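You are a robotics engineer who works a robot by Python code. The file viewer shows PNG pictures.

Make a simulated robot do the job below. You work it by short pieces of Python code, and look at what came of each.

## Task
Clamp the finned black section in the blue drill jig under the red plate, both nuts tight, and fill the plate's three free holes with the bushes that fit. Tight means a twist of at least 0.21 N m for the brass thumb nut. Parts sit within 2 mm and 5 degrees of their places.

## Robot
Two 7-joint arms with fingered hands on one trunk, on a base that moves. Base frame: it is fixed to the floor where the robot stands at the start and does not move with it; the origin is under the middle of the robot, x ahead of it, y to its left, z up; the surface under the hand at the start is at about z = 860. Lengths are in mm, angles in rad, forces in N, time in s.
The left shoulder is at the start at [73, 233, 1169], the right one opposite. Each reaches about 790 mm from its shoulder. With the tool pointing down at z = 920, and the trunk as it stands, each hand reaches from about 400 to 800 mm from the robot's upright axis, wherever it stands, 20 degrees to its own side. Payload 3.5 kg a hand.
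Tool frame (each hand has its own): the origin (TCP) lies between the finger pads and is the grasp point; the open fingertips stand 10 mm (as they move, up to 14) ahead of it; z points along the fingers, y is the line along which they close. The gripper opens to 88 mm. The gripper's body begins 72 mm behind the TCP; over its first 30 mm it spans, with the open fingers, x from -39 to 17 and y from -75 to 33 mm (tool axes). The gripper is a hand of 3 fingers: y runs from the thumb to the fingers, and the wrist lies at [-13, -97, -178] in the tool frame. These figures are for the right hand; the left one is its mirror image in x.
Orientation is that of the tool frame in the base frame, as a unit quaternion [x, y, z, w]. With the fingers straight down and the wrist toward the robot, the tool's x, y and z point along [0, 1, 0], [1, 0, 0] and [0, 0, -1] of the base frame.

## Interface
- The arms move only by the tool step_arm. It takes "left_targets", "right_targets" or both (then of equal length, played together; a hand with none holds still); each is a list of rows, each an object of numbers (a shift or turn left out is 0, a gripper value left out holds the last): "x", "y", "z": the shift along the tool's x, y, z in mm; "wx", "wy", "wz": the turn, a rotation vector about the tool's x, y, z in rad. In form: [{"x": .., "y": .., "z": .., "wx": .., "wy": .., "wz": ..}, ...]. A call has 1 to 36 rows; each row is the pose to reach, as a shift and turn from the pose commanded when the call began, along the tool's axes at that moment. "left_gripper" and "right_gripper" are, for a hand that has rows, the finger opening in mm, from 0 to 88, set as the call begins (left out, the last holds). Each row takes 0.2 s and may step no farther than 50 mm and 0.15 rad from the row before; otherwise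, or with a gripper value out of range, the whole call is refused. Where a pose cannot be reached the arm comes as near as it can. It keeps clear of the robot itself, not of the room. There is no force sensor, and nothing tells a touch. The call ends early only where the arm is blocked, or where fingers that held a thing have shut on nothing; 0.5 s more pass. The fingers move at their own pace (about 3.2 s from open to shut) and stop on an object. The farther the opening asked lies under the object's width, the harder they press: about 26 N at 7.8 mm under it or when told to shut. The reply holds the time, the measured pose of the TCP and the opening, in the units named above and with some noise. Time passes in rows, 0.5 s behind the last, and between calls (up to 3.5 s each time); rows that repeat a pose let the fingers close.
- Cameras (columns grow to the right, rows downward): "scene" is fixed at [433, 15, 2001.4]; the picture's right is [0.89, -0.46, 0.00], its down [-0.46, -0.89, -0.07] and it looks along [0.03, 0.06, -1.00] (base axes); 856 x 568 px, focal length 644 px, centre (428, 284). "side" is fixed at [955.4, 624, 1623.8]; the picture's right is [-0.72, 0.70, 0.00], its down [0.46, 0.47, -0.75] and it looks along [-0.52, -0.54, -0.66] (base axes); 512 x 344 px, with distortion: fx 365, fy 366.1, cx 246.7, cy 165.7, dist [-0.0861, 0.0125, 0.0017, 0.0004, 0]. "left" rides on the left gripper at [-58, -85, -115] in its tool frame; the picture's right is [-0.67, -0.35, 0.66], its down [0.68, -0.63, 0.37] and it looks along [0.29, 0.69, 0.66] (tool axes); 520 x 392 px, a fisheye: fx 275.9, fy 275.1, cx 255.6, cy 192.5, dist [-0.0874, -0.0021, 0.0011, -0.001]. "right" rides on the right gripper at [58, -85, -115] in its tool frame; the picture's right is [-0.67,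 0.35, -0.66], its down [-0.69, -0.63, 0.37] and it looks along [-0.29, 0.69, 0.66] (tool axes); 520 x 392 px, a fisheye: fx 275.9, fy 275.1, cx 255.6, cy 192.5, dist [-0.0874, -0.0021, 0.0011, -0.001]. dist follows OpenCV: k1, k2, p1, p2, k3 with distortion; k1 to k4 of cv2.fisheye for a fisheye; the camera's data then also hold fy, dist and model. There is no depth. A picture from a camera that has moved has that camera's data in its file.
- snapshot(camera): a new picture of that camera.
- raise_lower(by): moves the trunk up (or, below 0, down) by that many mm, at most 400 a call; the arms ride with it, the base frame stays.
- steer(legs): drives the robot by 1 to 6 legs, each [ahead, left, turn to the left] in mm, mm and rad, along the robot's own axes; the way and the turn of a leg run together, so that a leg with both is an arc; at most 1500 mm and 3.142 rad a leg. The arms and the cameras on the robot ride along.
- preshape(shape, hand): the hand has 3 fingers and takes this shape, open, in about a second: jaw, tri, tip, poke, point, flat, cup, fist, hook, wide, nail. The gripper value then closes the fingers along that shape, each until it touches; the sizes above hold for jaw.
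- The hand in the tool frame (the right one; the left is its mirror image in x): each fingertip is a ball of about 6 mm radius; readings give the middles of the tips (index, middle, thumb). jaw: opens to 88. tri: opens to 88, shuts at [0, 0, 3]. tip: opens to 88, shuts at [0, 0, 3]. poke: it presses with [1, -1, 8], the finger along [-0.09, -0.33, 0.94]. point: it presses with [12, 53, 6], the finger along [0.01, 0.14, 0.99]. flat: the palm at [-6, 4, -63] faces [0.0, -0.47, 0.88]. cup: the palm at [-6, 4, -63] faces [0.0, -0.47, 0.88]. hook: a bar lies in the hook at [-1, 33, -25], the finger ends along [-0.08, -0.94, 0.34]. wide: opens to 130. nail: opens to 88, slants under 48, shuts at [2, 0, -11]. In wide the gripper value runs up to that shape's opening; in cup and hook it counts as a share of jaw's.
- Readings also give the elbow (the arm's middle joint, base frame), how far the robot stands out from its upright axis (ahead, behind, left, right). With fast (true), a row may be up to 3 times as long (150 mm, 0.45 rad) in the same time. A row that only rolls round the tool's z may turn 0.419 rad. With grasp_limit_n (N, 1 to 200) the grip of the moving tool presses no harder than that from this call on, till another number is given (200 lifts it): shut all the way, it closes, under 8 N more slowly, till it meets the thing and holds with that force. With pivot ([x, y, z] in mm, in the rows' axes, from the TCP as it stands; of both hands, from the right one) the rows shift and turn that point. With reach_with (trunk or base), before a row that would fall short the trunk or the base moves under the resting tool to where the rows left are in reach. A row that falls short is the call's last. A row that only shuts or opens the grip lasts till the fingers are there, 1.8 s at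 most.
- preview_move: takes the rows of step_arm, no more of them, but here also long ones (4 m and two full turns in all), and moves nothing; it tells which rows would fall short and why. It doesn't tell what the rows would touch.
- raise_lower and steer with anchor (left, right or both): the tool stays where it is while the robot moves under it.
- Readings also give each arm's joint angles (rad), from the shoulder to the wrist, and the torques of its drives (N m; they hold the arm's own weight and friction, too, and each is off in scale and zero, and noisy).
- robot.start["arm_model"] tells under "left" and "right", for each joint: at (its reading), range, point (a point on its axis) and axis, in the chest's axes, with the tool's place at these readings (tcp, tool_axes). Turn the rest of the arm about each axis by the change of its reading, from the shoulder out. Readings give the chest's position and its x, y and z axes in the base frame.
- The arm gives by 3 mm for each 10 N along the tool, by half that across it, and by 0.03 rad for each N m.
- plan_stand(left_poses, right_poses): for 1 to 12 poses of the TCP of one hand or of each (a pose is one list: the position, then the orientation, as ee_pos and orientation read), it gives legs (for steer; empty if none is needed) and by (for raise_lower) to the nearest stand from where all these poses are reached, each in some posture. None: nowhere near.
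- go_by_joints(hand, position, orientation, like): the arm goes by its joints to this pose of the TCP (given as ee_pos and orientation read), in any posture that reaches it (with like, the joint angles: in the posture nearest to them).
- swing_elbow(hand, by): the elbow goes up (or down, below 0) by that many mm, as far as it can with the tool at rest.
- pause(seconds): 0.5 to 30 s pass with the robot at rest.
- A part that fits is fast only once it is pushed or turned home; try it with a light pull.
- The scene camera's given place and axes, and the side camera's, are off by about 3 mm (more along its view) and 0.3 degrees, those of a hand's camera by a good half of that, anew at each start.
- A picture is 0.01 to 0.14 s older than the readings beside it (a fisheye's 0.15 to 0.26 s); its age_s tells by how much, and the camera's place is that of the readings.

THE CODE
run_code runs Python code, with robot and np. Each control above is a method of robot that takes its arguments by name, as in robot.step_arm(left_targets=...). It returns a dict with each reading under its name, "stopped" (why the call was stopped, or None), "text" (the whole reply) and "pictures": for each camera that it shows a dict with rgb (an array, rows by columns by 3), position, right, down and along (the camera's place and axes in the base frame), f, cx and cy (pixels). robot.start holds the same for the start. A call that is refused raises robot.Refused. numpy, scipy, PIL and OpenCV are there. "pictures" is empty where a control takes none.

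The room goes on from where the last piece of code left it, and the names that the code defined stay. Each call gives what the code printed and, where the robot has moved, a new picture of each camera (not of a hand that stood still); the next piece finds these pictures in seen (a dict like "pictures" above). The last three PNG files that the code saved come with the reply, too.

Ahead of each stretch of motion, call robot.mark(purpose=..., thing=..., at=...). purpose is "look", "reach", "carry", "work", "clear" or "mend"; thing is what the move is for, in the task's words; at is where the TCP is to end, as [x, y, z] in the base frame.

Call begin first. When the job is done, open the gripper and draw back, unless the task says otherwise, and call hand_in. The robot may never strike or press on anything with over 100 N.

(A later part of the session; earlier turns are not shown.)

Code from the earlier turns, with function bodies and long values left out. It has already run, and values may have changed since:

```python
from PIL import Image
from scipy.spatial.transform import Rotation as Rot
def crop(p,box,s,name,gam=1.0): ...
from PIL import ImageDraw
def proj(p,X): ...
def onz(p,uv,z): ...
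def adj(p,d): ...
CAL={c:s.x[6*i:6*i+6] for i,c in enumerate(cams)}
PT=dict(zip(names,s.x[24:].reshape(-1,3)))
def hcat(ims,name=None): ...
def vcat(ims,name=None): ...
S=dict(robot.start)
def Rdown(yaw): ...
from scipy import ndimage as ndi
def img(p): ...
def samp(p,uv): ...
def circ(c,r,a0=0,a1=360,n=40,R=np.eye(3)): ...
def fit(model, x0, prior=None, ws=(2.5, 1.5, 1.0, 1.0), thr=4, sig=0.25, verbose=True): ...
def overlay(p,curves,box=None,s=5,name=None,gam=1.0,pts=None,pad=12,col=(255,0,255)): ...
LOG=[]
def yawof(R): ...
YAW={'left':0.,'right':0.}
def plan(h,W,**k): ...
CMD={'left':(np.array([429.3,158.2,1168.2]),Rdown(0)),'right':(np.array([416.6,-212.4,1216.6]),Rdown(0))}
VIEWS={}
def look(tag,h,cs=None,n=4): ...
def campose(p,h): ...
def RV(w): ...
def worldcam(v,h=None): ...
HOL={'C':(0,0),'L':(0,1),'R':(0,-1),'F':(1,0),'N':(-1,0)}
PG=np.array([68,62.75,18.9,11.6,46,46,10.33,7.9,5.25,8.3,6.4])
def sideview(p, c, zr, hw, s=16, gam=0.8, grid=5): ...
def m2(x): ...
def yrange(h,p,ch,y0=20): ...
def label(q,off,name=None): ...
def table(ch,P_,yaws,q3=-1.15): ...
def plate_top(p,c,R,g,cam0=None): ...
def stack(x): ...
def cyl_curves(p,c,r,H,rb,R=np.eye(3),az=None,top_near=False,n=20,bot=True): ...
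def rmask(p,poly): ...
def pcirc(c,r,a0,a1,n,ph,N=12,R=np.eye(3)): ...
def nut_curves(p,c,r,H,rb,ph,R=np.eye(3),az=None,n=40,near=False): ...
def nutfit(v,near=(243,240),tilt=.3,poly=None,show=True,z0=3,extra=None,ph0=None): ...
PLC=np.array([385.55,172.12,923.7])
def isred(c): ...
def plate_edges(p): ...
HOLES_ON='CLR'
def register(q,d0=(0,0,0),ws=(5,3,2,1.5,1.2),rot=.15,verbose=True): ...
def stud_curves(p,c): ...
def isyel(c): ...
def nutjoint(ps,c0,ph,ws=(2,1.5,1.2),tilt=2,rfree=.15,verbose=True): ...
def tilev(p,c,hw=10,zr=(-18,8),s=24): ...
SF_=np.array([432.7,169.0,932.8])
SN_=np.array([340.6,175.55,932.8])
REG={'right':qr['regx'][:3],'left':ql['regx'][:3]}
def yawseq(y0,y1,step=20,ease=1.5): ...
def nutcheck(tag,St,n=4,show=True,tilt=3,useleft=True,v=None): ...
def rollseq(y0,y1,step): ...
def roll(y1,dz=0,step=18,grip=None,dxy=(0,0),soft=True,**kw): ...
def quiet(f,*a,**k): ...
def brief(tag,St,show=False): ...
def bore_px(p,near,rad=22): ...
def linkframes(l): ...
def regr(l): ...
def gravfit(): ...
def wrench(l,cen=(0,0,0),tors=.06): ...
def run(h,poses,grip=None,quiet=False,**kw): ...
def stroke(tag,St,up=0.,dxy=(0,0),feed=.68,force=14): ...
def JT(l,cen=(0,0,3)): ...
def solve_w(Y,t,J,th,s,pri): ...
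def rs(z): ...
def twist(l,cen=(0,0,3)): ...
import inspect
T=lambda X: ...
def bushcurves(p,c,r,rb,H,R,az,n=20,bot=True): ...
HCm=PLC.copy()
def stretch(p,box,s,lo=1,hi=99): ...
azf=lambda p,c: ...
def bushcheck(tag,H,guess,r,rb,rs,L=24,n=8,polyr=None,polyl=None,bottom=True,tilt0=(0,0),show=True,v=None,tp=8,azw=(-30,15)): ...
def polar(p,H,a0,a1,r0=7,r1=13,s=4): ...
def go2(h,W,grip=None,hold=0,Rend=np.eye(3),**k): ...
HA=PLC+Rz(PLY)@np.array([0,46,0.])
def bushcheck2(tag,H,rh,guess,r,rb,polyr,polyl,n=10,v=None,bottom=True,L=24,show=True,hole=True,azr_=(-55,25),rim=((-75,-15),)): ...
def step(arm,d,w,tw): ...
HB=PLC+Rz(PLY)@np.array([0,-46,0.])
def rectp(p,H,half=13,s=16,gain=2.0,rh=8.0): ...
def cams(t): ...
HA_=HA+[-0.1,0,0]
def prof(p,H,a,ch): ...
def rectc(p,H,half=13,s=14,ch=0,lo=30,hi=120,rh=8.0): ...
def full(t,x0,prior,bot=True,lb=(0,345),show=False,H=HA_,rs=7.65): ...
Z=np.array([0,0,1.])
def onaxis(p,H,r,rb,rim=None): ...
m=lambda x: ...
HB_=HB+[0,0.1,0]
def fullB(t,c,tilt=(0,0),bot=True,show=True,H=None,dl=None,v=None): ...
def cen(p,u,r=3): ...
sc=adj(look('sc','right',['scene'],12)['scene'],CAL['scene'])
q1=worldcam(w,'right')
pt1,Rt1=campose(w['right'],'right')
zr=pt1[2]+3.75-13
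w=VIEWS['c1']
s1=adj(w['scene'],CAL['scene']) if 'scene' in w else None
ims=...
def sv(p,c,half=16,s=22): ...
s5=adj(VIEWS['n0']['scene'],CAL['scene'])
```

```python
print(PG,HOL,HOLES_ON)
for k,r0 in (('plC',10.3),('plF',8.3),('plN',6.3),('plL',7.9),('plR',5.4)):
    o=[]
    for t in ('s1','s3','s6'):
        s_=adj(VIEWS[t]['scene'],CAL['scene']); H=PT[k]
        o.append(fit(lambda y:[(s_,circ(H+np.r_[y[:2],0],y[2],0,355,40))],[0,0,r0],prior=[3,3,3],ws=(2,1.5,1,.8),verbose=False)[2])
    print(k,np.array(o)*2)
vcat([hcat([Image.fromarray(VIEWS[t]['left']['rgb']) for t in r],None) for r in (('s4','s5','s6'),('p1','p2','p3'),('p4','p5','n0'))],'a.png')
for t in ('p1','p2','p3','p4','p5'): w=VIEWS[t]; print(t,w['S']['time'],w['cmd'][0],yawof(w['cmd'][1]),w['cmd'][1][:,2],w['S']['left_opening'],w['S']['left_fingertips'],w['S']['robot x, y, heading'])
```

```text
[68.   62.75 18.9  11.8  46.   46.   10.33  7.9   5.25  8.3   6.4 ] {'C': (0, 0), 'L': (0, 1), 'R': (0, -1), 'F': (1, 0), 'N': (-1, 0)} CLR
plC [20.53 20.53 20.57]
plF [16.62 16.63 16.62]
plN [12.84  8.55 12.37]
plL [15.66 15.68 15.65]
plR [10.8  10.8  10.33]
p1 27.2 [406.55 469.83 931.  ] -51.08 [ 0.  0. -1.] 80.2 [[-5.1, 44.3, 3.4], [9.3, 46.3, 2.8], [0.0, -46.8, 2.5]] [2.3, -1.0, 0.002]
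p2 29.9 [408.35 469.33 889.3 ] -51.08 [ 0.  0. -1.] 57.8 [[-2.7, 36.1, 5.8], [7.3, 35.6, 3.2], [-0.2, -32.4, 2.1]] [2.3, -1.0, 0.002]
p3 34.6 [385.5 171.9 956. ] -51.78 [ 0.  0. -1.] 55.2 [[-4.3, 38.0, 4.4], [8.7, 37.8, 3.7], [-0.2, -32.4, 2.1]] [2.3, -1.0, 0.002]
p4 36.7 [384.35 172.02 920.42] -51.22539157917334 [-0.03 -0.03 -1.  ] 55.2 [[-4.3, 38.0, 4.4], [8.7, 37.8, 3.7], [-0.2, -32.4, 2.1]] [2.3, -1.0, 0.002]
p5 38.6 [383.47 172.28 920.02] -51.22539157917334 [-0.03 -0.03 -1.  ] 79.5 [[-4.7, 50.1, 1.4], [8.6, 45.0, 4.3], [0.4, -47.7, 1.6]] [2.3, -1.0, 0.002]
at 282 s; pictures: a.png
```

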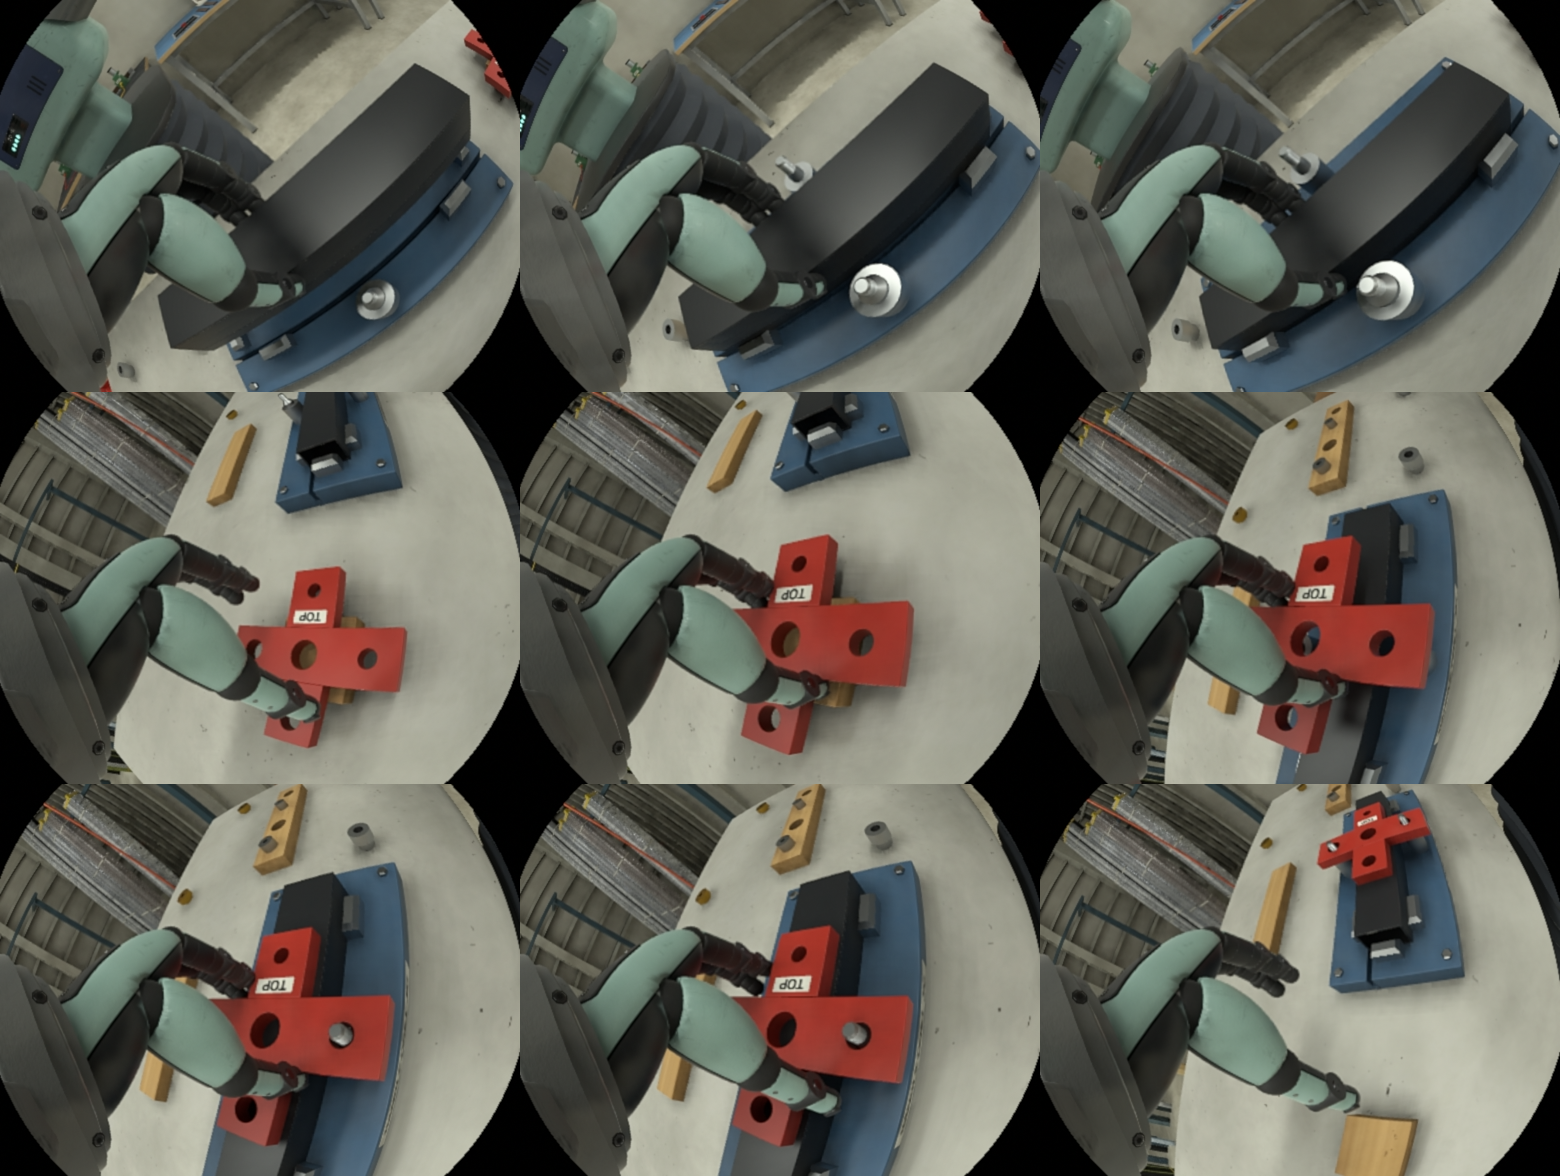

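```python
w=VIEWS['s6']; ql_=worldcam(w,'left')
print(SF_,SN_)
hcat([crop(ql_,(305,250,395,330),9,None,.9),crop(ql_,(225,130,305,210),9,None,.9)],'a.png')
import linecache
names=sorted([k for k in linecache.cache if k.startswith('code')],key=lambda s:int(s[4:])); print(names[:3],names[-1],len(names))
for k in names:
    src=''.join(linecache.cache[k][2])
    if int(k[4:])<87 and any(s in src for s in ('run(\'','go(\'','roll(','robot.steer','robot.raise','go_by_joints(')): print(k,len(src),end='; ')
```

```text
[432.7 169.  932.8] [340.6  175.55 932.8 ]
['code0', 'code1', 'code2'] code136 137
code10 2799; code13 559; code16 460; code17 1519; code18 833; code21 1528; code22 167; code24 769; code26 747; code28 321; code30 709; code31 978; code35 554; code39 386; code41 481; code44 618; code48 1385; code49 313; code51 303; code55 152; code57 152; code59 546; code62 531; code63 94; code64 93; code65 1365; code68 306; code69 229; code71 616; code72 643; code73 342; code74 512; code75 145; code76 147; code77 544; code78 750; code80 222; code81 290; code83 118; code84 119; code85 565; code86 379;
at 282 s; pictures: a.png
```

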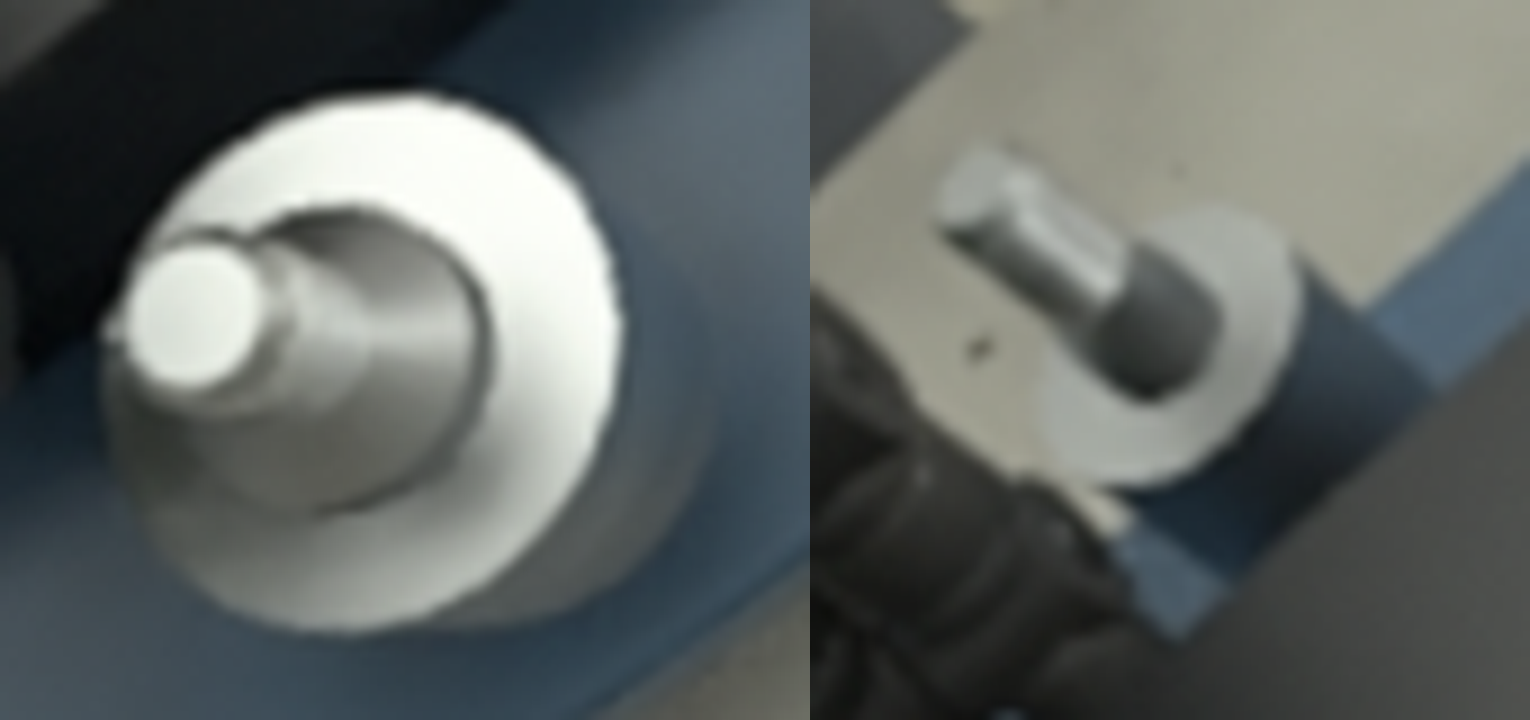

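```python
for l in LOG:
    if 39<l['time']<236 and 'right_ee_pos' in l:
        R=Rot.from_quat(l['right_orientation']).as_matrix()
        print(l['time'],l['right_ee_pos'],round(yawof(R)),l['right_opening'],np.round(l['right_joint angles'],2)[4:], np.round(twist(l)[0][[2,5]],2))
print([(k,w['S']['time'],round(w['hax'],1),round(w['nut'][2]-PLC[2],1)) for k,w in VIEWS.items() if 'hax' in w])
```

```text
954.1] 5 88.1 [ 1.24 -1.05  0.94] [1.45 0.  ]
48.6 [660.9, -76.5, 871.2] 5 43.7 [ 1.13 -0.85  0.82] [0.82 0.03]
51.1 [657.7, -76.3, 869.7] 5 15.6 [ 1.13 -0.85  0.83] [1.72 0.02]
52.7 [659.3, -75.9, 869.3] 5 41.5 [ 1.13 -0.85  0.83] [-0.05 -0.04]
53.4 [658.4, -66.9, 872.7] 5 41.4 [ 1.12 -0.86  0.85] [-0.85  0.  ]
55.1 [658.4, -67.0, 872.7] 5 22.5 [ 1.12 -0.86  0.85] [-0.67 -0.02]
60.7 [433.8, 168.6, 967.0] 175 21.9 [ 2.63 -2.37 -1.22] [-0.66  0.08]
62.4 [429.5, 168.0, 947.6] 175 22.0 [ 2.57 -2.34 -1.25] [-1.01 -0.  ]
63.5 [429.1, 169.1, 942.0] 175 21.9 [ 2.56 -2.35 -1.26] [0.02 0.01]
66.0 [428.9, 169.0, 942.0] 105 21.4 [ 1.95 -1.35 -0.44] [0.44 0.  ]
68.3 [428.6, 169.3, 941.5] -5 21.2 [ 1.03 -2.22  2.18] [2.34 0.06]
69.5 [428.7, 167.9, 941.6] -5 37.0 [ 1.03 -2.22  2.18] [ 0.42 -0.02]
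72.3 [430.0, 168.2, 943.7] 175 37.7 [ 2.61 -2.28 -1.32] [0.02 0.08]
74.0 [429.7, 168.3, 943.4] 175 22.5 [ 2.6  -2.28 -1.32] [-1.62 -0.04]
76.6 [429.4, 168.9, 943.0] -5 19.8 [ 1.11 -2.17  2.27] [-0.33 -0.04]
78.0 [428.2, 166.5, 942.4] -5 35.2 [ 1.11 -2.17  2.27] [-0.93  0.09]
80.6 [429.3, 168.7, 943.6] -175 35.6 [ 2.65 -2.37 -1.43] [0.31 0.02]
82.1 [428.9, 168.8, 943.4] -175 20.9 [ 2.65 -2.37 -1.43] [-1.06  0.01]
85.1 [429.2, 168.8, 943.2] -15 20.0 [ 1.26 -2.3   2.57] [-1.31 -0.04]
86.4 [429.3, 167.0, 941.8] -15 35.8 [ 1.26 -2.3   2.56] [ 1.19 -0.03]
89.5 [430.7, 169.1, 942.6] -175 35.7 [ 2.68 -2.35 -1.45] [-1.39 -0.  ]
91.0 [429.9, 167.4, 943.5] -175 22.4 [ 2.68 -2.35 -1.45] [-1.76 -0.05]
93.8 [429.2, 170.7, 941.9] -15 23.0 [ 1.3 -2.2  2.6] [1.03 0.1 ]
94.9 [428.6, 167.2, 940.5] -15 36.7 [ 1.3  -2.21  2.6 ] [ 0.59 -0.  ]
97.8 [429.4, 169.0, 941.0] -175 37.1 [ 2.69 -2.33 -1.48] [-0.96 -0.03]
99.3 [429.4, 169.2, 941.1] -175 22.9 [ 2.68 -2.33 -1.47] [-0.84 -0.05]
102.1 [429.3, 169.1, 940.8] -15 20.0 [ 1.34 -2.12  2.65] [-0.62  0.  ]
103.4 [429.0, 168.5, 940.7] -15 34.2 [ 1.35 -2.12  2.65] [ 0.71 -0.06]
106.3 [429.6, 168.5, 941.2] -175 34.6 [ 2.71 -2.31 -1.48] [-0.6   0.01]
107.8 [429.0, 168.5, 940.5] -175 18.7 [ 2.72 -2.32 -1.49] [-0.8   0.03]
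110.6 [430.8, 168.6, 940.1] -15 18.5 [ 1.32 -2.17  2.62] [-2.52  0.06]
111.9 [428.0, 167.2, 941.0] -15 35.8 [ 1.32 -2.17  2.62] [ 1.64 -0.04]
114.7 [429.7, 168.9, 940.1] -175 35.8 [ 2.7  -2.32 -1.49] [-0.88  0.07]
115.9 [429.6, 168.7, 940.0] -175 19.5 [ 2.69 -2.31 -1.49] [-2.63  0.01]
118.7 [429.5, 168.2, 937.9] -15 18.5 [ 1.28 -2.22  2.59] [-0.23  0.02]
120.1 [429.6, 167.8, 939.1] -15 37.6 [ 1.28 -2.22  2.58] [ 0.1  -0.03]
123.1 [428.5, 168.3, 938.0] -175 37.2 [ 2.68 -2.33 -1.48] [-0.6   0.04]
124.6 [428.4, 168.2, 937.8] -175 23.3 [ 2.68 -2.33 -1.48] [-0.72  0.06]
127.4 [430.9, 163.6, 937.5] -15 18.6 [ 1.32 -2.13  2.62] [-0.32  0.3 ]
128.6 [429.7, 167.5, 938.2] -15 36.8 [ 1.33 -2.13  2.63] [ 0.33 -0.  ]
130.4 [429.3, 168.1, 939.3] 70 36.5 [ 1.38 -0.8   0.48] [0.08 0.03]
131.9 [428.9, 167.1, 938.0] 70 20.5 [ 1.38 -0.8   0.47] [-1.1   0.03]
134.0 [427.9, 168.7, 938.9] 46 18.7 [ 1.05 -1.09  1.23] [-2.62  0.42]
135.8 [431.1, 176.0, 938.9] 28 10.6 [ 1.   -1.4   1.67] [-2.79  0.18]
138.4 [428.8, 173.0, 939.9] 28 43.0 [ 1.01 -1.41  1.67] [-1.41  0.05]
143.1 [575.7, -307.9, 901.4] -5 43.0 [ 1.35 -0.64  0.78] [-1.59 -0.04]
144.3 [574.6, -309.1, 869.8] -5 43.0 [ 1.31 -0.58  0.76] [0.89 0.08]
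145.9 [574.7, -309.2, 869.8] -5 22.4 [ 1.31 -0.58  0.76] [ 0.06 -0.08]
153.0 [338.3, 176.6, 950.8] -175 20.4 [ 2.62 -2.02 -1.24] [-0.74 -0.02]
154.0 [336.9, 174.3, 946.0] -175 20.4 [ 2.57 -2.   -1.28] [-0.67 -0.05]
155.3 [337.3, 173.5, 941.3] -175 19.8 [ 2.56 -2.   -1.28] [3.7 0. ]
160.5 [339.4, 178.5, 940.9] 0 20.1 [ 1.14 -2.5   2.44] [2.19 0.  ]
161.8 [340.0, 177.3, 938.3] 0 35.5 [ 1.13 -2.5   2.44] [-0.83  0.02]
164.4 [337.2, 176.3, 940.9] -165 36.1 [ 2.64 -2.11 -1.35] [0.04 0.02]
165.9 [337.2, 176.7, 941.1] -165 19.7 [ 2.64 -2.11 -1.35] [0.06 0.01]
168.5 [337.8, 175.7, 940.4] 0 19.4 [ 1.23 -2.44  2.56] [2.68 0.05]
169.9 [337.1, 176.7, 942.1] 0 34.7 [ 1.23 -2.44  2.56] [ 0.54 -0.02]
172.8 [337.8, 176.7, 940.1] -165 35.0 [ 2.66 -2.07 -1.39] [-1.29  0.  ]
174.3 [338.3, 177.2, 940.3] -165 20.4 [ 2.66 -2.07 -1.39] [-1.04 -0.03]
176.9 [337.1, 174.2, 939.2] 0 19.6 [ 1.27 -2.37  2.62] [3.24 0.01]
178.2 [338.8, 176.4, 939.3] 0 34.7 [ 1.27 -2.38  2.62] [-0.18 -0.02]
180.9 [338.2, 177.1, 940.0] -165 35.0 [ 2.66 -2.05 -1.42] [-0.3   0.03]
182.5 [338.3, 176.9, 940.0] -165 22.4 [ 2.66 -2.05 -1.41] [-2.78  0.02]
185.1 [337.3, 175.7, 939.4] 0 20.7 [ 1.29 -2.36  2.64] [ 0.75 -0.18]
186.5 [338.8, 176.5, 938.8] 0 36.3 [ 1.29 -2.36  2.64] [-0.75 -0.03]
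189.4 [338.3, 176.3, 939.2] -165 37.3 [ 2.67 -2.04 -1.42] [-0.53  0.01]
190.6 [338.3, 176.0, 939.2] -165 21.8 [ 2.67 -2.04 -1.42] [-0.84  0.03]
193.4 [337.0, 174.6, 939.5] 0 20.0 [ 1.29 -2.33  2.65] [-1.12  0.12]
194.8 [338.9, 175.8, 939.5] 0 36.0 [ 1.29 -2.33  2.65] [ 0.26 -0.04]
197.7 [337.2, 176.2, 939.0] -165 36.5 [ 2.67 -2.02 -1.44] [1.35 0.04]
199.2 [337.3, 175.7, 938.8] -165 23.1 [ 2.67 -2.02 -1.44] [0.32 0.03]
201.8 [338.4, 177.0, 938.5] 0 23.0 [ 1.29 -2.31  2.65] [-0.11  0.04]
203.1 [338.3, 177.2, 938.3] 0 36.8 [ 1.29 -2.31  2.65] [-0.09  0.03]
205.7 [337.6, 176.4, 939.5] -165 37.7 [ 2.69 -1.99 -1.47] [0.35 0.03]
207.4 [337.4, 176.2, 939.5] -165 22.9 [ 2.69 -1.99 -1.46] [-0.58 -0.02]
210.0 [338.5, 175.2, 937.7] 0 19.8 [ 1.3  -2.27  2.67] [ 2.46 -0.06]
211.4 [338.6, 176.9, 936.8] 0 35.2 [ 1.3  -2.28  2.67] [-0.18  0.02]
214.2 [337.4, 175.7, 938.6] -165 35.2 [ 2.67 -2.01 -1.44] [-0.38 -0.01]
215.7 [337.0, 175.9, 938.4] -165 18.8 [ 2.67 -2.01 -1.44] [-0.63 -0.05]
218.2 [337.5, 176.7, 937.5] 45 18.6 [ 0.95 -1.39  1.58] [0.98 0.1 ]
219.6 [337.4, 176.6, 937.6] 22 18.6 [ 1.03 -1.85  2.1 ] [-0.88  0.2 ]
220.9 [337.5, 176.2, 937.4] 0 18.8 [ 1.28 -2.29  2.65] [2.25 0.24]
222.1 [338.0, 176.4, 937.1] 0 36.8 [ 1.29 -2.3   2.66] [-1.17  0.02]
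224.2 [337.4, 174.7, 938.3] 90 37.3 [ 1.43 -0.67  0.27] [-0.2  -0.02]
225.7 [338.4, 175.7, 936.2] 90 19.9 [ 1.43 -0.67  0.28] [-1.17 -0.06]
227.6 [334.8, 176.9, 938.7] 68 18.2 [ 1.04 -0.97  1.  ] [-0.98  0.28]
228.9 [334.2, 178.0, 937.8] 57 17.6 [ 0.97 -1.18  1.3 ] [-0.91  0.31]
230.3 [332.7, 178.7, 938.8] 46 17.6 [ 0.94 -1.37  1.57] [-3.76  0.52]
231.9 [337.2, 175.2, 938.6] 45 40.9 [ 0.95 -1.39  1.58] [0.18 0.03]
235.0 [333.9, -32.0, 907.3] 48 41.0 [ 0.73 -0.79  1.05] [1.75 0.06]
[('n9', 63.5, np.float64(21.8), np.float64(21.8)), ('n10', 66.0, np.float64(20.8), np.float64(22.1)), ('n11', 68.3, np.float64(20.2), np.float64(19.7)), ('n12', 72.3, np.float64(20.7), np.float64(20.2)), ('n13', 76.6, np.float64(19.5), np.float64(19.3)), ('f0', 80.6, np.float64(20.4), np.float64(19.7)), ('f1', 89.5, np.float64(19.4), np.float64(19.1)), ('f2', 97.8, np.float64(18.9), np.float64(18.3)), ('f3', 106.3, np.float64(18.2), np.float64(17.6)), ('f4', 114.7, np.float64(17.5), np.float64(17.0)), ('f5', 123.1, np.float64(16.7), np.float64(16.4)), ('f5e', 127.4, np.float64(15.9), np.float64(15.9)), ('ft0', 130.4, np.float64(15.8), np.float64(16.1)), ('ft1', 131.9, np.float64(15.7), np.float64(15.9)), ('ft2', 134.0, np.float64(15.4), np.float64(15.8)), ('ft3', 135.8, np.float64(6.1), np.float64(12.2)), ('ft4', 138.4, np.float64(15.6), np.float64(15.8)), ('m3', 153.0, np.float64(32.2), np.float64(31.5)), ('m4', 154.0, np.float64(26.9), np.float64(27.5)), ('m5', 155.3, np.float64(21.2), np.float64(21.1)), ('m6', 160.5, np.float64(20.5), np.float64(19.7)), ('g0', 164.4, np.float64(20.5), np.float64(20.5)), ('g1', 172.8, np.float64(19.9), np.float64(19.8)), ('g2', 180.9, np.float64(19.1), np.float64(19.0)), ('g3', 189.4, np.float64(18.5), np.float64(18.5)), ('g4', 197.7, np.float64(17.9), np.float64(17.9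)), ('g5', 205.7, np.float64(17.2), np.float64(17.2)), ('g6', 214.2, np.float64(16.5), np.float64(16.5)), ('g6e', 220.9, np.float64(16.5), np.float64(15.5)), ('gt0', 224.2, np.float64(16.0), np.float64(17.0)), ('gt1', 227.6, np.float64(15.9), np.float64(15.8)), ('gt2', 228.9, np.float64(16.0), np.float64(15.9)), ('gt3', 230.3, np.float64(15.8), np.float64(15.7)), ('gt4', 231.9, np.float64(15.9), np.float64(16.1))]
at 282 s; pictures: none, as the robot has not moved
```

```python
TB={'B':np.array([402.,-32.,882.7]),'A':np.array([340.,-32.,882.7]),'C':np.array([385.,-95.,882.7])}
OFT=np.array([3.0,-0.3,-1.2])
p0=CMD['right'][0]; BY=38; YAW['right']=38.
tg=TB['B']-Rdown(BY)@np.array([2,0.5,-3.9])-OFT-0.3*Z
robot.mark(purpose='mend',thing='red plate is a quarter turn wrong: stand the small bush on the table',at=[float(a) for a in tg])
W=[(p0+[0,0,18],BY),(np.r_[tg[0],tg[1]+5,950],BY),(tg+[0,0,7],BY)]
go2('right',W,vmax=30,rad=18,Rend=RV([0,-1.2,0]),hold=1)
v=look('bd','right',['right'],6); q=worldcam(v,'right'); pt,Rt=campose(v['right'],'right')
qr=register(q,REG['right'],ws=(7,5,3,2,1.5,1.2)); D=RV(qr['regx'][3:]); tcp=qr['position']+D@(pt-q['position']); print(tcp-CMD['right'][0])
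c0=Rt@np.array([2,.5,-3.9]); az=azf(q,pt+c0)
def mB(x,r=9.05,rb=2.15):
    R=RV([x[3],x[4],0]); c=pt+x[:3]
    return [(q,circ(c,rb,0,345,14,R)),(q,circ(c,r,az-60,az+20,12,R)),(q,circ(c,r,az-205,az-100,14,R)),(q,circ(c-13*R[:,2],r,az-88,az-0,14,R))]
x=fit(mB,np.r_[c0,0,0],prior=[3,3,.7,5,5],thr=1.5); print(Rt.T@x[:3], tcp+x[:3])
overlay(q,[X for _,X in mB(x)],s=10,name='a.png',gam=.8,pad=25)
```

```text
t=284.9 right pos [399.6 -32.7 885. ] yaw 37.6 err [-0.24  0.88 -1.7 ] rot [-0.19  0.02 -0.36] open 7.8 stopped None
   q [ 1.01  1.14 -1.51  2.11  0.69 -0.81  1.23] tq [13.97  6.87  3.37  2.   -0.26  0.14  0.08] tips [[5.1, 11.1, 2.5], [-9.2, 4.3, 1.7], [-1.1, -12.1, 2.9]]
reg [ 2.17 -2.16 -3.91 -0.01 -0.02 -0.  ] n 91 med 0.09
[ 2.48 -0.14 -3.57]
fit [-2.18  2.32  4.09 -2.16 -1.6 ] 
 sd [0.47 0.09 0.5  0.6  0.47] n 58 med px 0.166
[ 3.09 -0.24 -4.16] [400.14 -31.4  887.22]
at 285 s; pictures: scene, right, side, a.png
```

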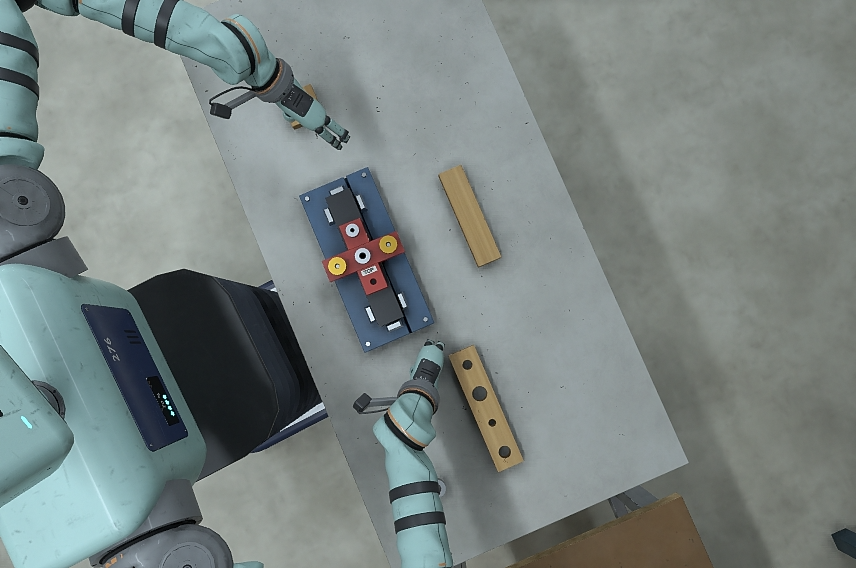

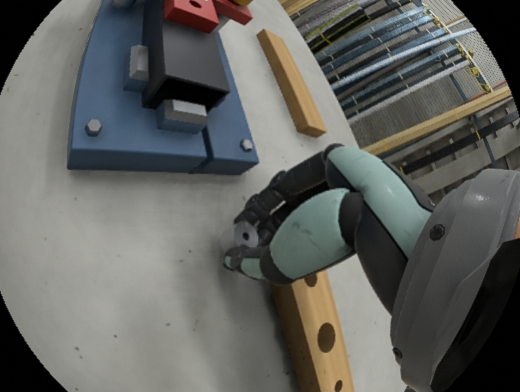

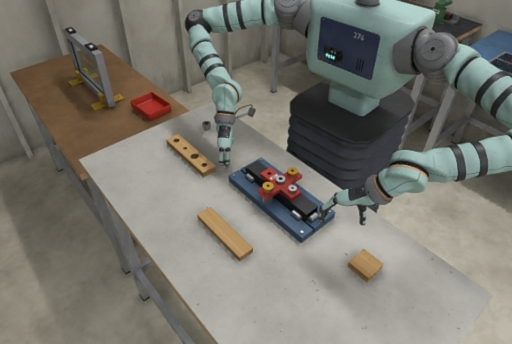

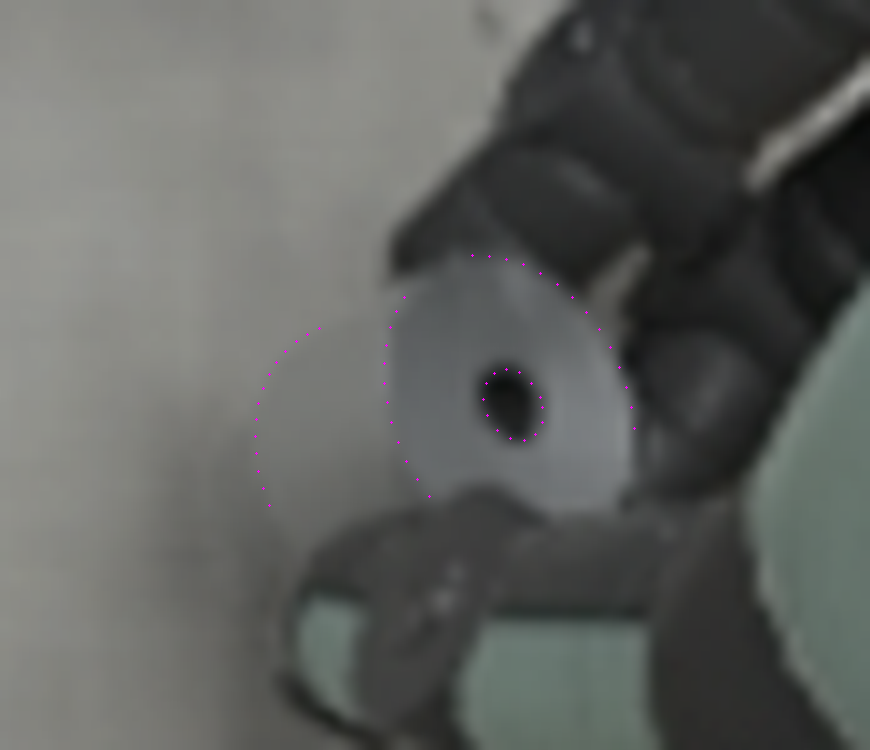

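```python
arm=x[:3]-23*Z
run('right',[step(arm,[0,0,-2.5],[1.4,1,0],0),step(arm,[0,0,-4.6],[2,1.4,0],0),step(arm,[0,0,-5.8],[2,1.4,0],0)])
w_=twist(LOG[-1])[0]; print(w_)
if w_[2]<0.8:
    run('right',[step(arm,[0,0,-1.2],[0,0,0],0)]); print(twist(LOG[-1])[0])
run('right',[CMD['right']],grip=31)
v=look('bd2','right',['right'],4); q=worldcam(v,'right'); pt,Rt=campose(v['right'],'right')
x=fit(mB,np.r_[x[:3],0,0],prior=[3,3,.7,5,5],thr=1.5); print(Rt.T@x[:3])
PICK={'B':(CMD['right'][0]+x[:3]).copy()}
overlay(q,[X for _,X in mB(x)],s=10,name='a.png',gam=.8,pad=25)
```

```text
t=285.8 right pos [400.2 -32.1 880.2] yaw 37.8 err [-0.1   2.14 -0.55] rot [ 0.1   0.18 -0.18] open 7.9 stopped None
   q [ 1.    1.14 -1.52  2.08  0.71 -0.73  1.19] tq [12.51  7.96  2.62  1.82 -0.04 -0.11  0.05] tips [[5.1, 11.1, 2.5], [-9.2, 4.6, 3.0], [-0.3, -11.8, 3.0]]
[-0.22 -0.92  1.94 -0.    0.01  0.01]
t=287.2 right pos [400.5 -32.9 878.7] yaw 37.8 err [ 0.2   1.34 -2.05] rot [ 0.1   0.18 -0.18] open 29.8 stopped None
   q [ 1.    1.14 -1.52  2.08  0.71 -0.73  1.19] tq [13.58  7.58  3.24  1.96 -0.18  0.12  0.11] tips [[4.8, 21.2, 3.5], [-8.9, 20.9, 2.2], [0.4, -22.1, 3.1]]
fit [-2.24  2.68  5.58 -2.22 -0.51] 
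 sd [0.45 0.1  0.52 0.54 0.4 ] n 51 med px 0.14
[ 3.66 -0.04 -5.47]
at 287 s; pictures: scene, right, side, a.png
```

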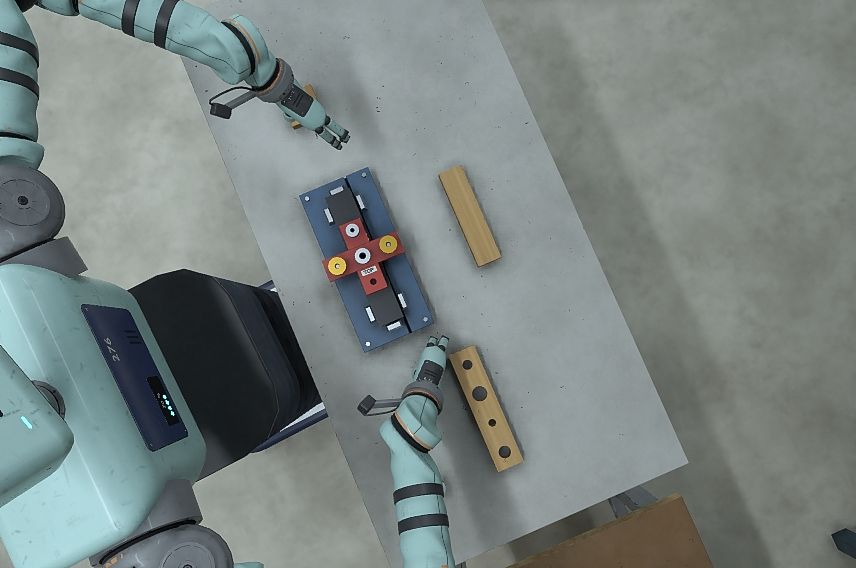

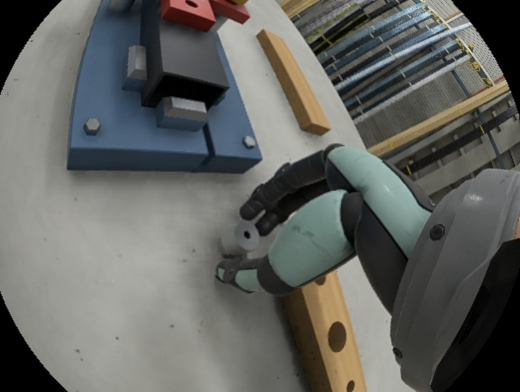

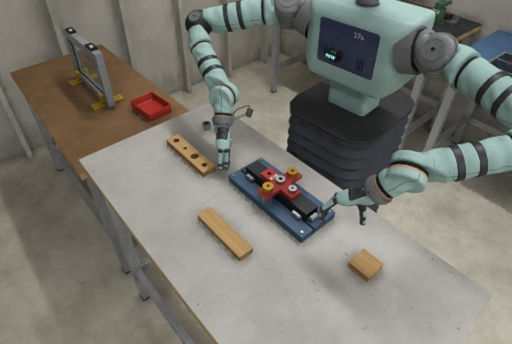

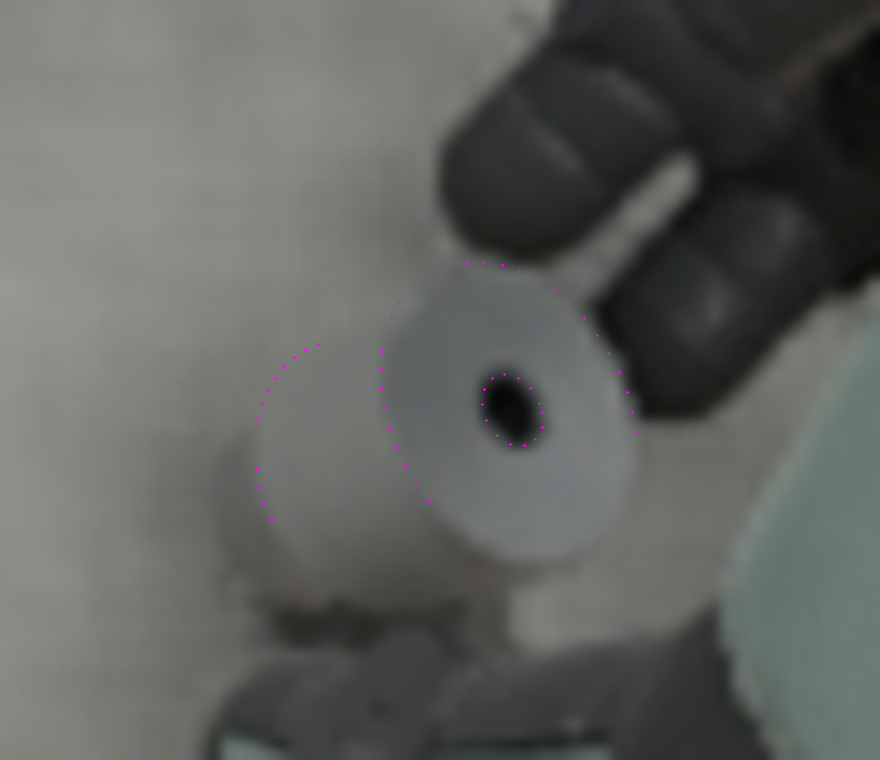

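```python
OFP=np.array([3.7,1.8,-1.9]); BY=42
tg=HA_+[0,0,13.2]-Rdown(BY)@np.array([-1,-0.2,-1.8])-OFP
p0=CMD['right'][0]
robot.mark(purpose='mend',thing='take the 16 mm bush out of the red plate',at=[float(a) for a in tg])
W=[(p0+[0,0,40],38),(np.r_[p0[0]-4,p0[1]+70,965],39),(np.r_[tg[0],tg[1]-2,972],BY),(tg+[0,0,14],BY)]
def go3(h,W,tail,grip=None,Rend=np.eye(3),head=(),**k):
    p0,R0=CMD[h]; first=[(p0+np.array(d,float),R0) for d in head]
    if first: CMD[h]=first[-1]
    D=Rot.from_matrix(R0@Rdown(YAW[h]).T).as_rotvec(); E=Rot.from_matrix(Rend).as_rotvec()
    ps=plan(h,W,**{**dict(vmax=34,wmax=7.5,rad=15,ease=2.0),**k}); n=len(ps); CMD[h]=(p0,R0)
    ps=[(p,Rot.from_rotvec(D*(1-(i+1)/n)+E*(i+1)/n).as_matrix()@R) for i,(p,R) in enumerate(ps)]
    ps=first+ps+[(ps[-1][0]+np.array(d,float),ps[-1][1]) for d in tail]
    r=run(h,ps,grip); YAW[h]=W[-1][1]; return r
go3('right',W,[-6*Z,-11*Z,-14*Z,-14*Z],grip=33)
def inhand(tag,r,rb,guess=(-1,-.2,-1.8),zs=1.0,show=True,w=None):
    w=w or look(tag,'right',['right'],4); q=worldcam(w,'right'); pt,Rt=campose(w['right'],'right'); c0=Rt@np.array(guess,float)
    a=ndi.gaussian_filter(img(q).mean(-1),1.0); u=proj(q,pt+c0); best=None; k=rb*1.9+3
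    for i in range(int(u[1])-9,int(u[1])+10):
        for j in range(int(u[0])-9,int(u[0])+10):
            ring=[a[int(round(i+k*np.sin(t))),int(round(j+.8*k*np.cos(t)))] for t in np.linspace(2.9,6.5,8)]
            s=min(ring)-a[i,j]
            if best is None or s>best[0]: best=(s,np.array([j,i],float))
    c0=onz(q,best[1],pt[2]+c0[2])-pt; az=azf(q,pt+c0)
    m=lambda x:[(q,circ(pt+x[:3],rb,0,345,18)),(q,circ(pt+x[:3],r,az-60,az+30,12)),(q,circ(pt+x[:3],r,az-215,az-110,14))]
    x=fit(m,c0,prior=[4,4,zs],thr=2,ws=(3,2,1.5,1),verbose=False); print(tag,'in tool',Rt.T@x,'rel',x); w['rel']=x; w['it']=Rt.T@x
    if show: overlay(q,[X for _,X in m(x)],s=9,name='a.png',gam=.8,pad=25)
    return w
v=inhand('ao1',10.9,3.6)
```

```text
t=291.2 right pos [387.4 219.8 937.8] yaw 41.7 err [2.16 2.78 0.8 ] rot [ 0.15  0.06 -0.26] open 31.9 stopped None
   q [ 1.35  0.42 -1.52  1.85  1.   -1.26  1.57] tq [16.35  3.64  3.94  1.89 -0.45  0.01  0.1 ] tips [[4.2, 21.5, 2.4], [-9.1, 22.6, 3.9], [-0.3, -23.7, 2.8]]
ao1 in tool [-0.79 -1.79 -2.82] rel [-0.8  -1.78  2.83]
at 291 s; pictures: scene, right, side, a.png
```

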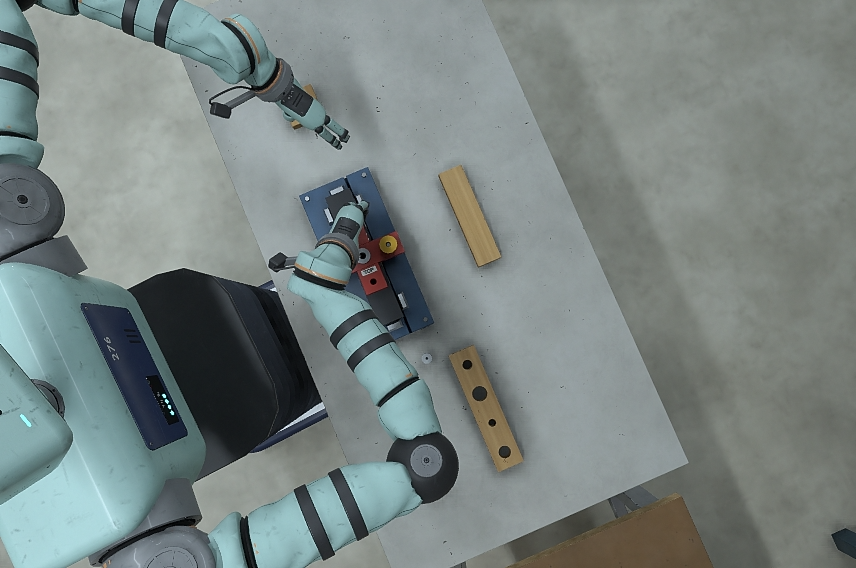

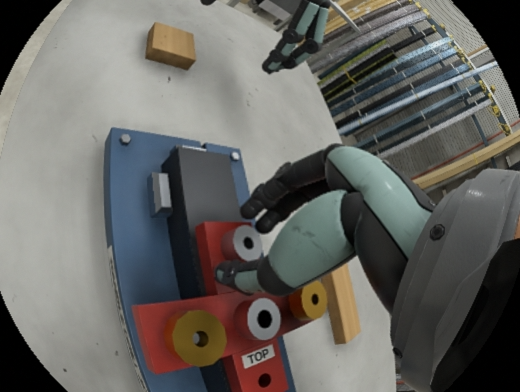

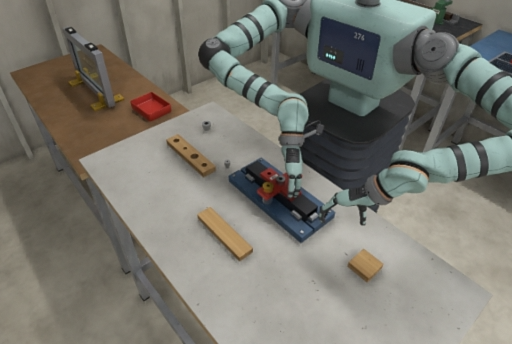

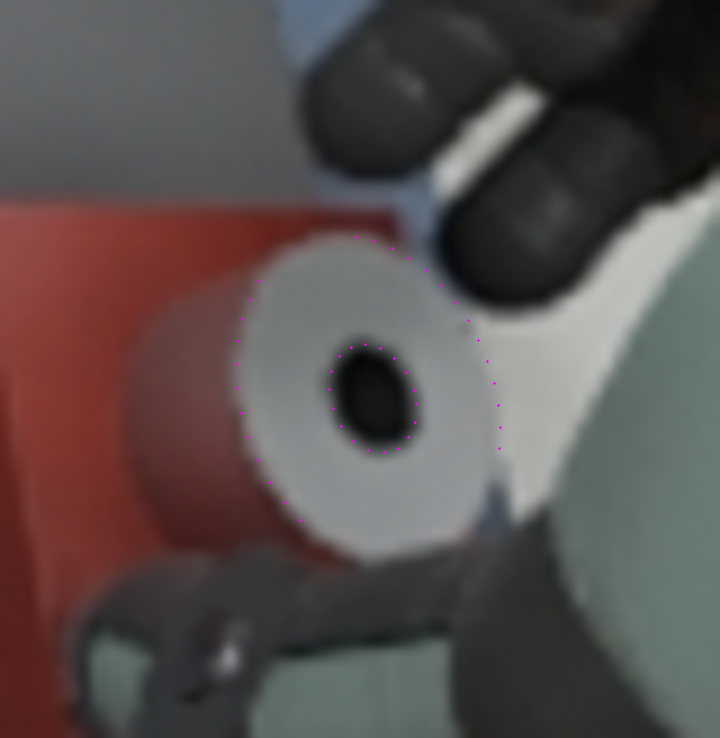

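```python
p0,R0=CMD['right']; p0=p0+R0@[0,-.7,0]
run('right',[(p0,R0)],grip=0,grasp_limit_n=9)
if S['right_opening']>17: run('right',[CMD['right']],grip=0)
run('right',[(p0+z*Z,R0) for z in (2,5,9,14,18)]); print(twist(LOG[-1])[0])
v=look('ao2','right',['right','left'],3)
hcat([crop(v['right'],(180,200,300,320),6,None,.8),crop(v['left'],(280,20,360,100),9,None,.8)],'a.png')
```

```text
t=292.7 right pos [385.8 219.1 937.3] yaw 41.8 err [1.08 2.55 0.3 ] rot [ 0.15  0.06 -0.16] open 15.3 stopped None
   q [ 1.35  0.42 -1.52  1.86  1.   -1.26  1.57] tq [16.22  3.54  4.3   1.4  -0.37 -0.03  0.01] tips [[4.5, 13.2, 3.8], [-10.2, 12.8, 2.9], [0.7, -14.2, 1.4]]
t=294.0 right pos [385.8 218.6 955.9] yaw 41.7 err [1.08 2.05 0.9 ] rot [ 0.15  0.06 -0.26] open 13.1 stopped None
   q [ 1.38  0.44 -1.5   1.89  1.05 -1.28  1.58] tq [16.83  3.03  4.22  1.24 -0.33 -0.03  0.14] tips [[5.5, 12.2, 3.7], [-9.8, 12.5, 2.5], [-0.6, -15.6, 3.2]]
[ 0.17  0.56  0.48  0.01 -0.    0.06]
at 294 s; pictures: scene, right, side, a.png
```

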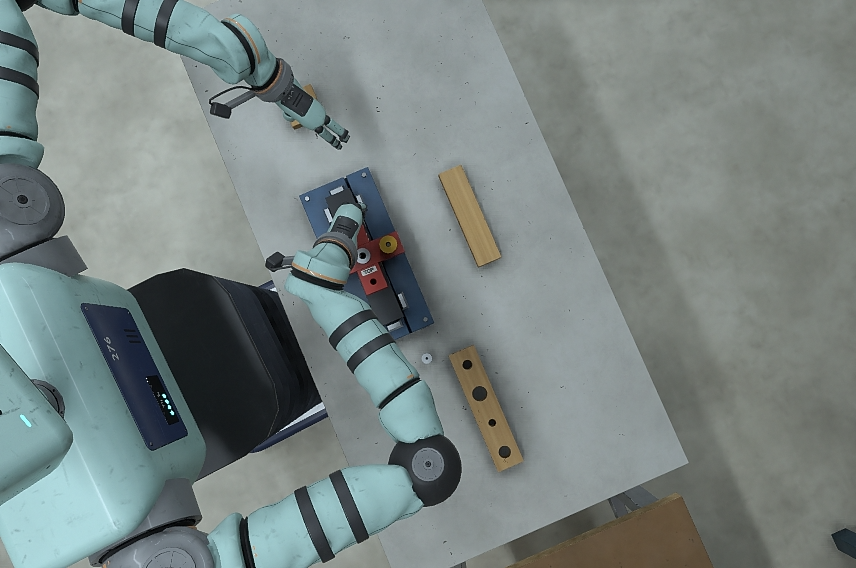

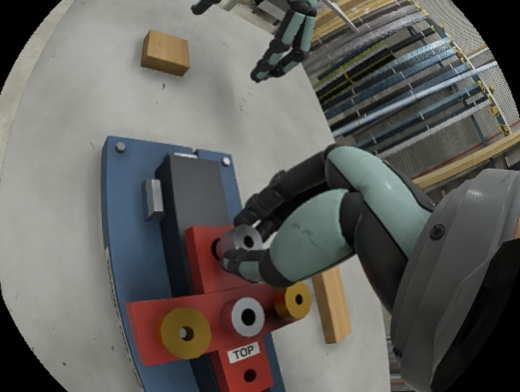

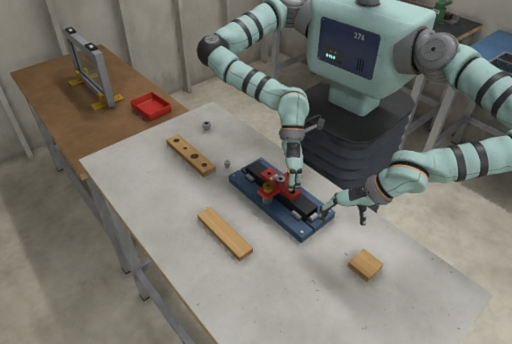

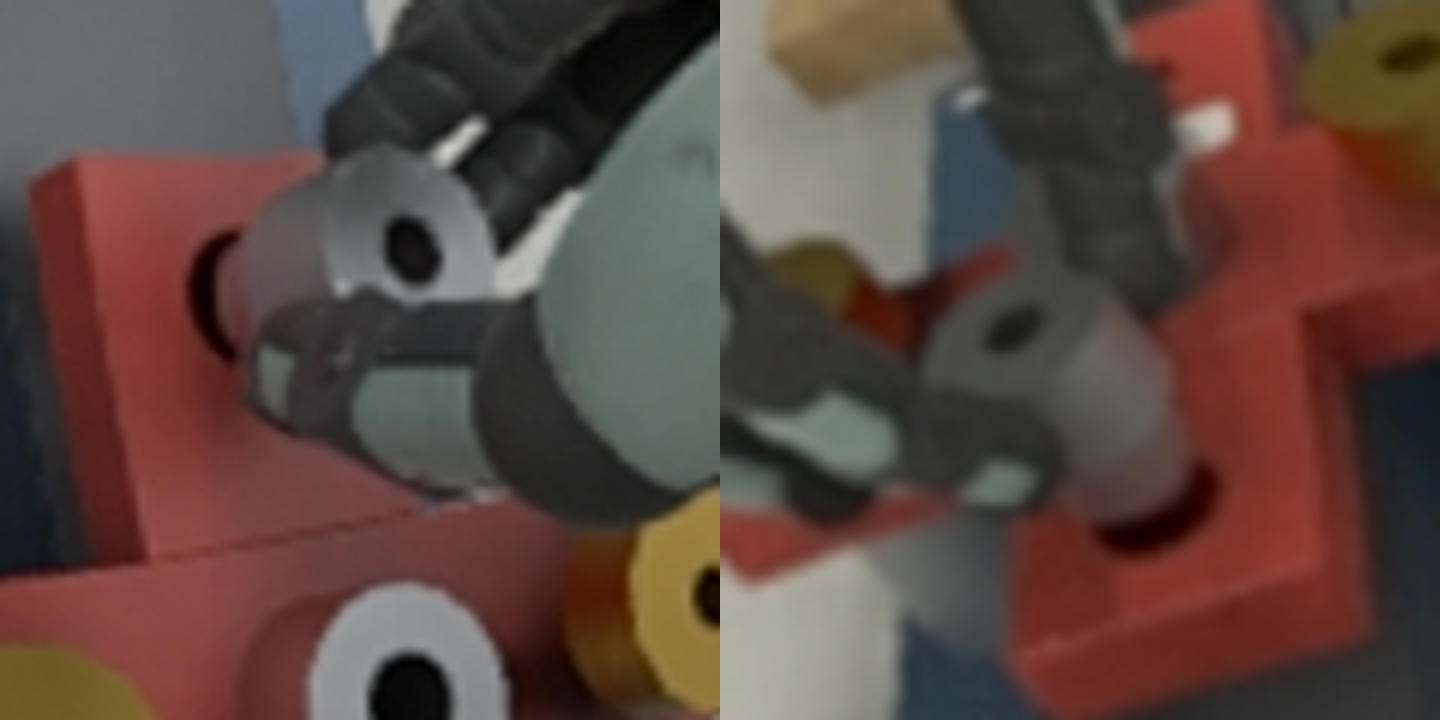

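```python
p0=CMD['right'][0]; tg=np.array([337.,-32.,882.2])
robot.mark(purpose='mend',thing='stand the 16 mm bush on the table',at=[float(a) for a in tg])
W=[(p0+[0,-3,22],BY),(np.r_[380,130,975],BY),(np.r_[tg[0]+2,tg[1]+8,950],BY),(tg+[0,0,9],BY)]
go3('right',W,[-4*Z,-7*Z,-9*Z]); w_=twist(LOG[-1])[0]; print(w_)
v=inhand('ad1',10.9,3.6,show=False)
run('right',[CMD['right']],grip=37)
v=inhand('ad2',10.9,3.6,guess=v['it']); PICK['A']=CMD['right'][0]+v['rel']
```

```text
t=297.3 right pos [337.4 -31.2 882.7] yaw 41.9 err [0.4 0.8 0.5] rot [ 0.16 -0.2  -0.05] open 14.6 stopped None
   q [ 0.95  1.2  -1.57  2.28  0.57 -0.85  1.29] tq [10.65  7.44  2.    2.44  0.05  0.01  0.02] tips [[5.0, 11.7, 3.1], [-9.8, 12.5, 2.5], [0.7, -14.4, 1.9]]
[ 0.35 -0.95  2.68  0.    0.   -0.08]
ad1 in tool [-1.57 -0.2  -1.78] rel [ 0.9  -1.31  1.78]
t=298.6 right pos [337.4 -29.8 882.7] yaw 41.8 err [0.4 2.2 0.5] rot [ 0.21 -0.09 -0.16] open 34.6 stopped None
   q [ 0.95  1.2  -1.57  2.28  0.57 -0.85  1.29] tq [11.97  7.37  2.74  2.83 -0.23  0.07  0.09] tips [[4.7, 23.9, 2.8], [-9.9, 23.9, 4.3], [-1.1, -24.4, 2.9]]
ad2 in tool [-1.44 -0.53 -4.09] rel [ 0.57 -1.43  4.09]
at 299 s; pictures: scene, right, side, a.png
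```

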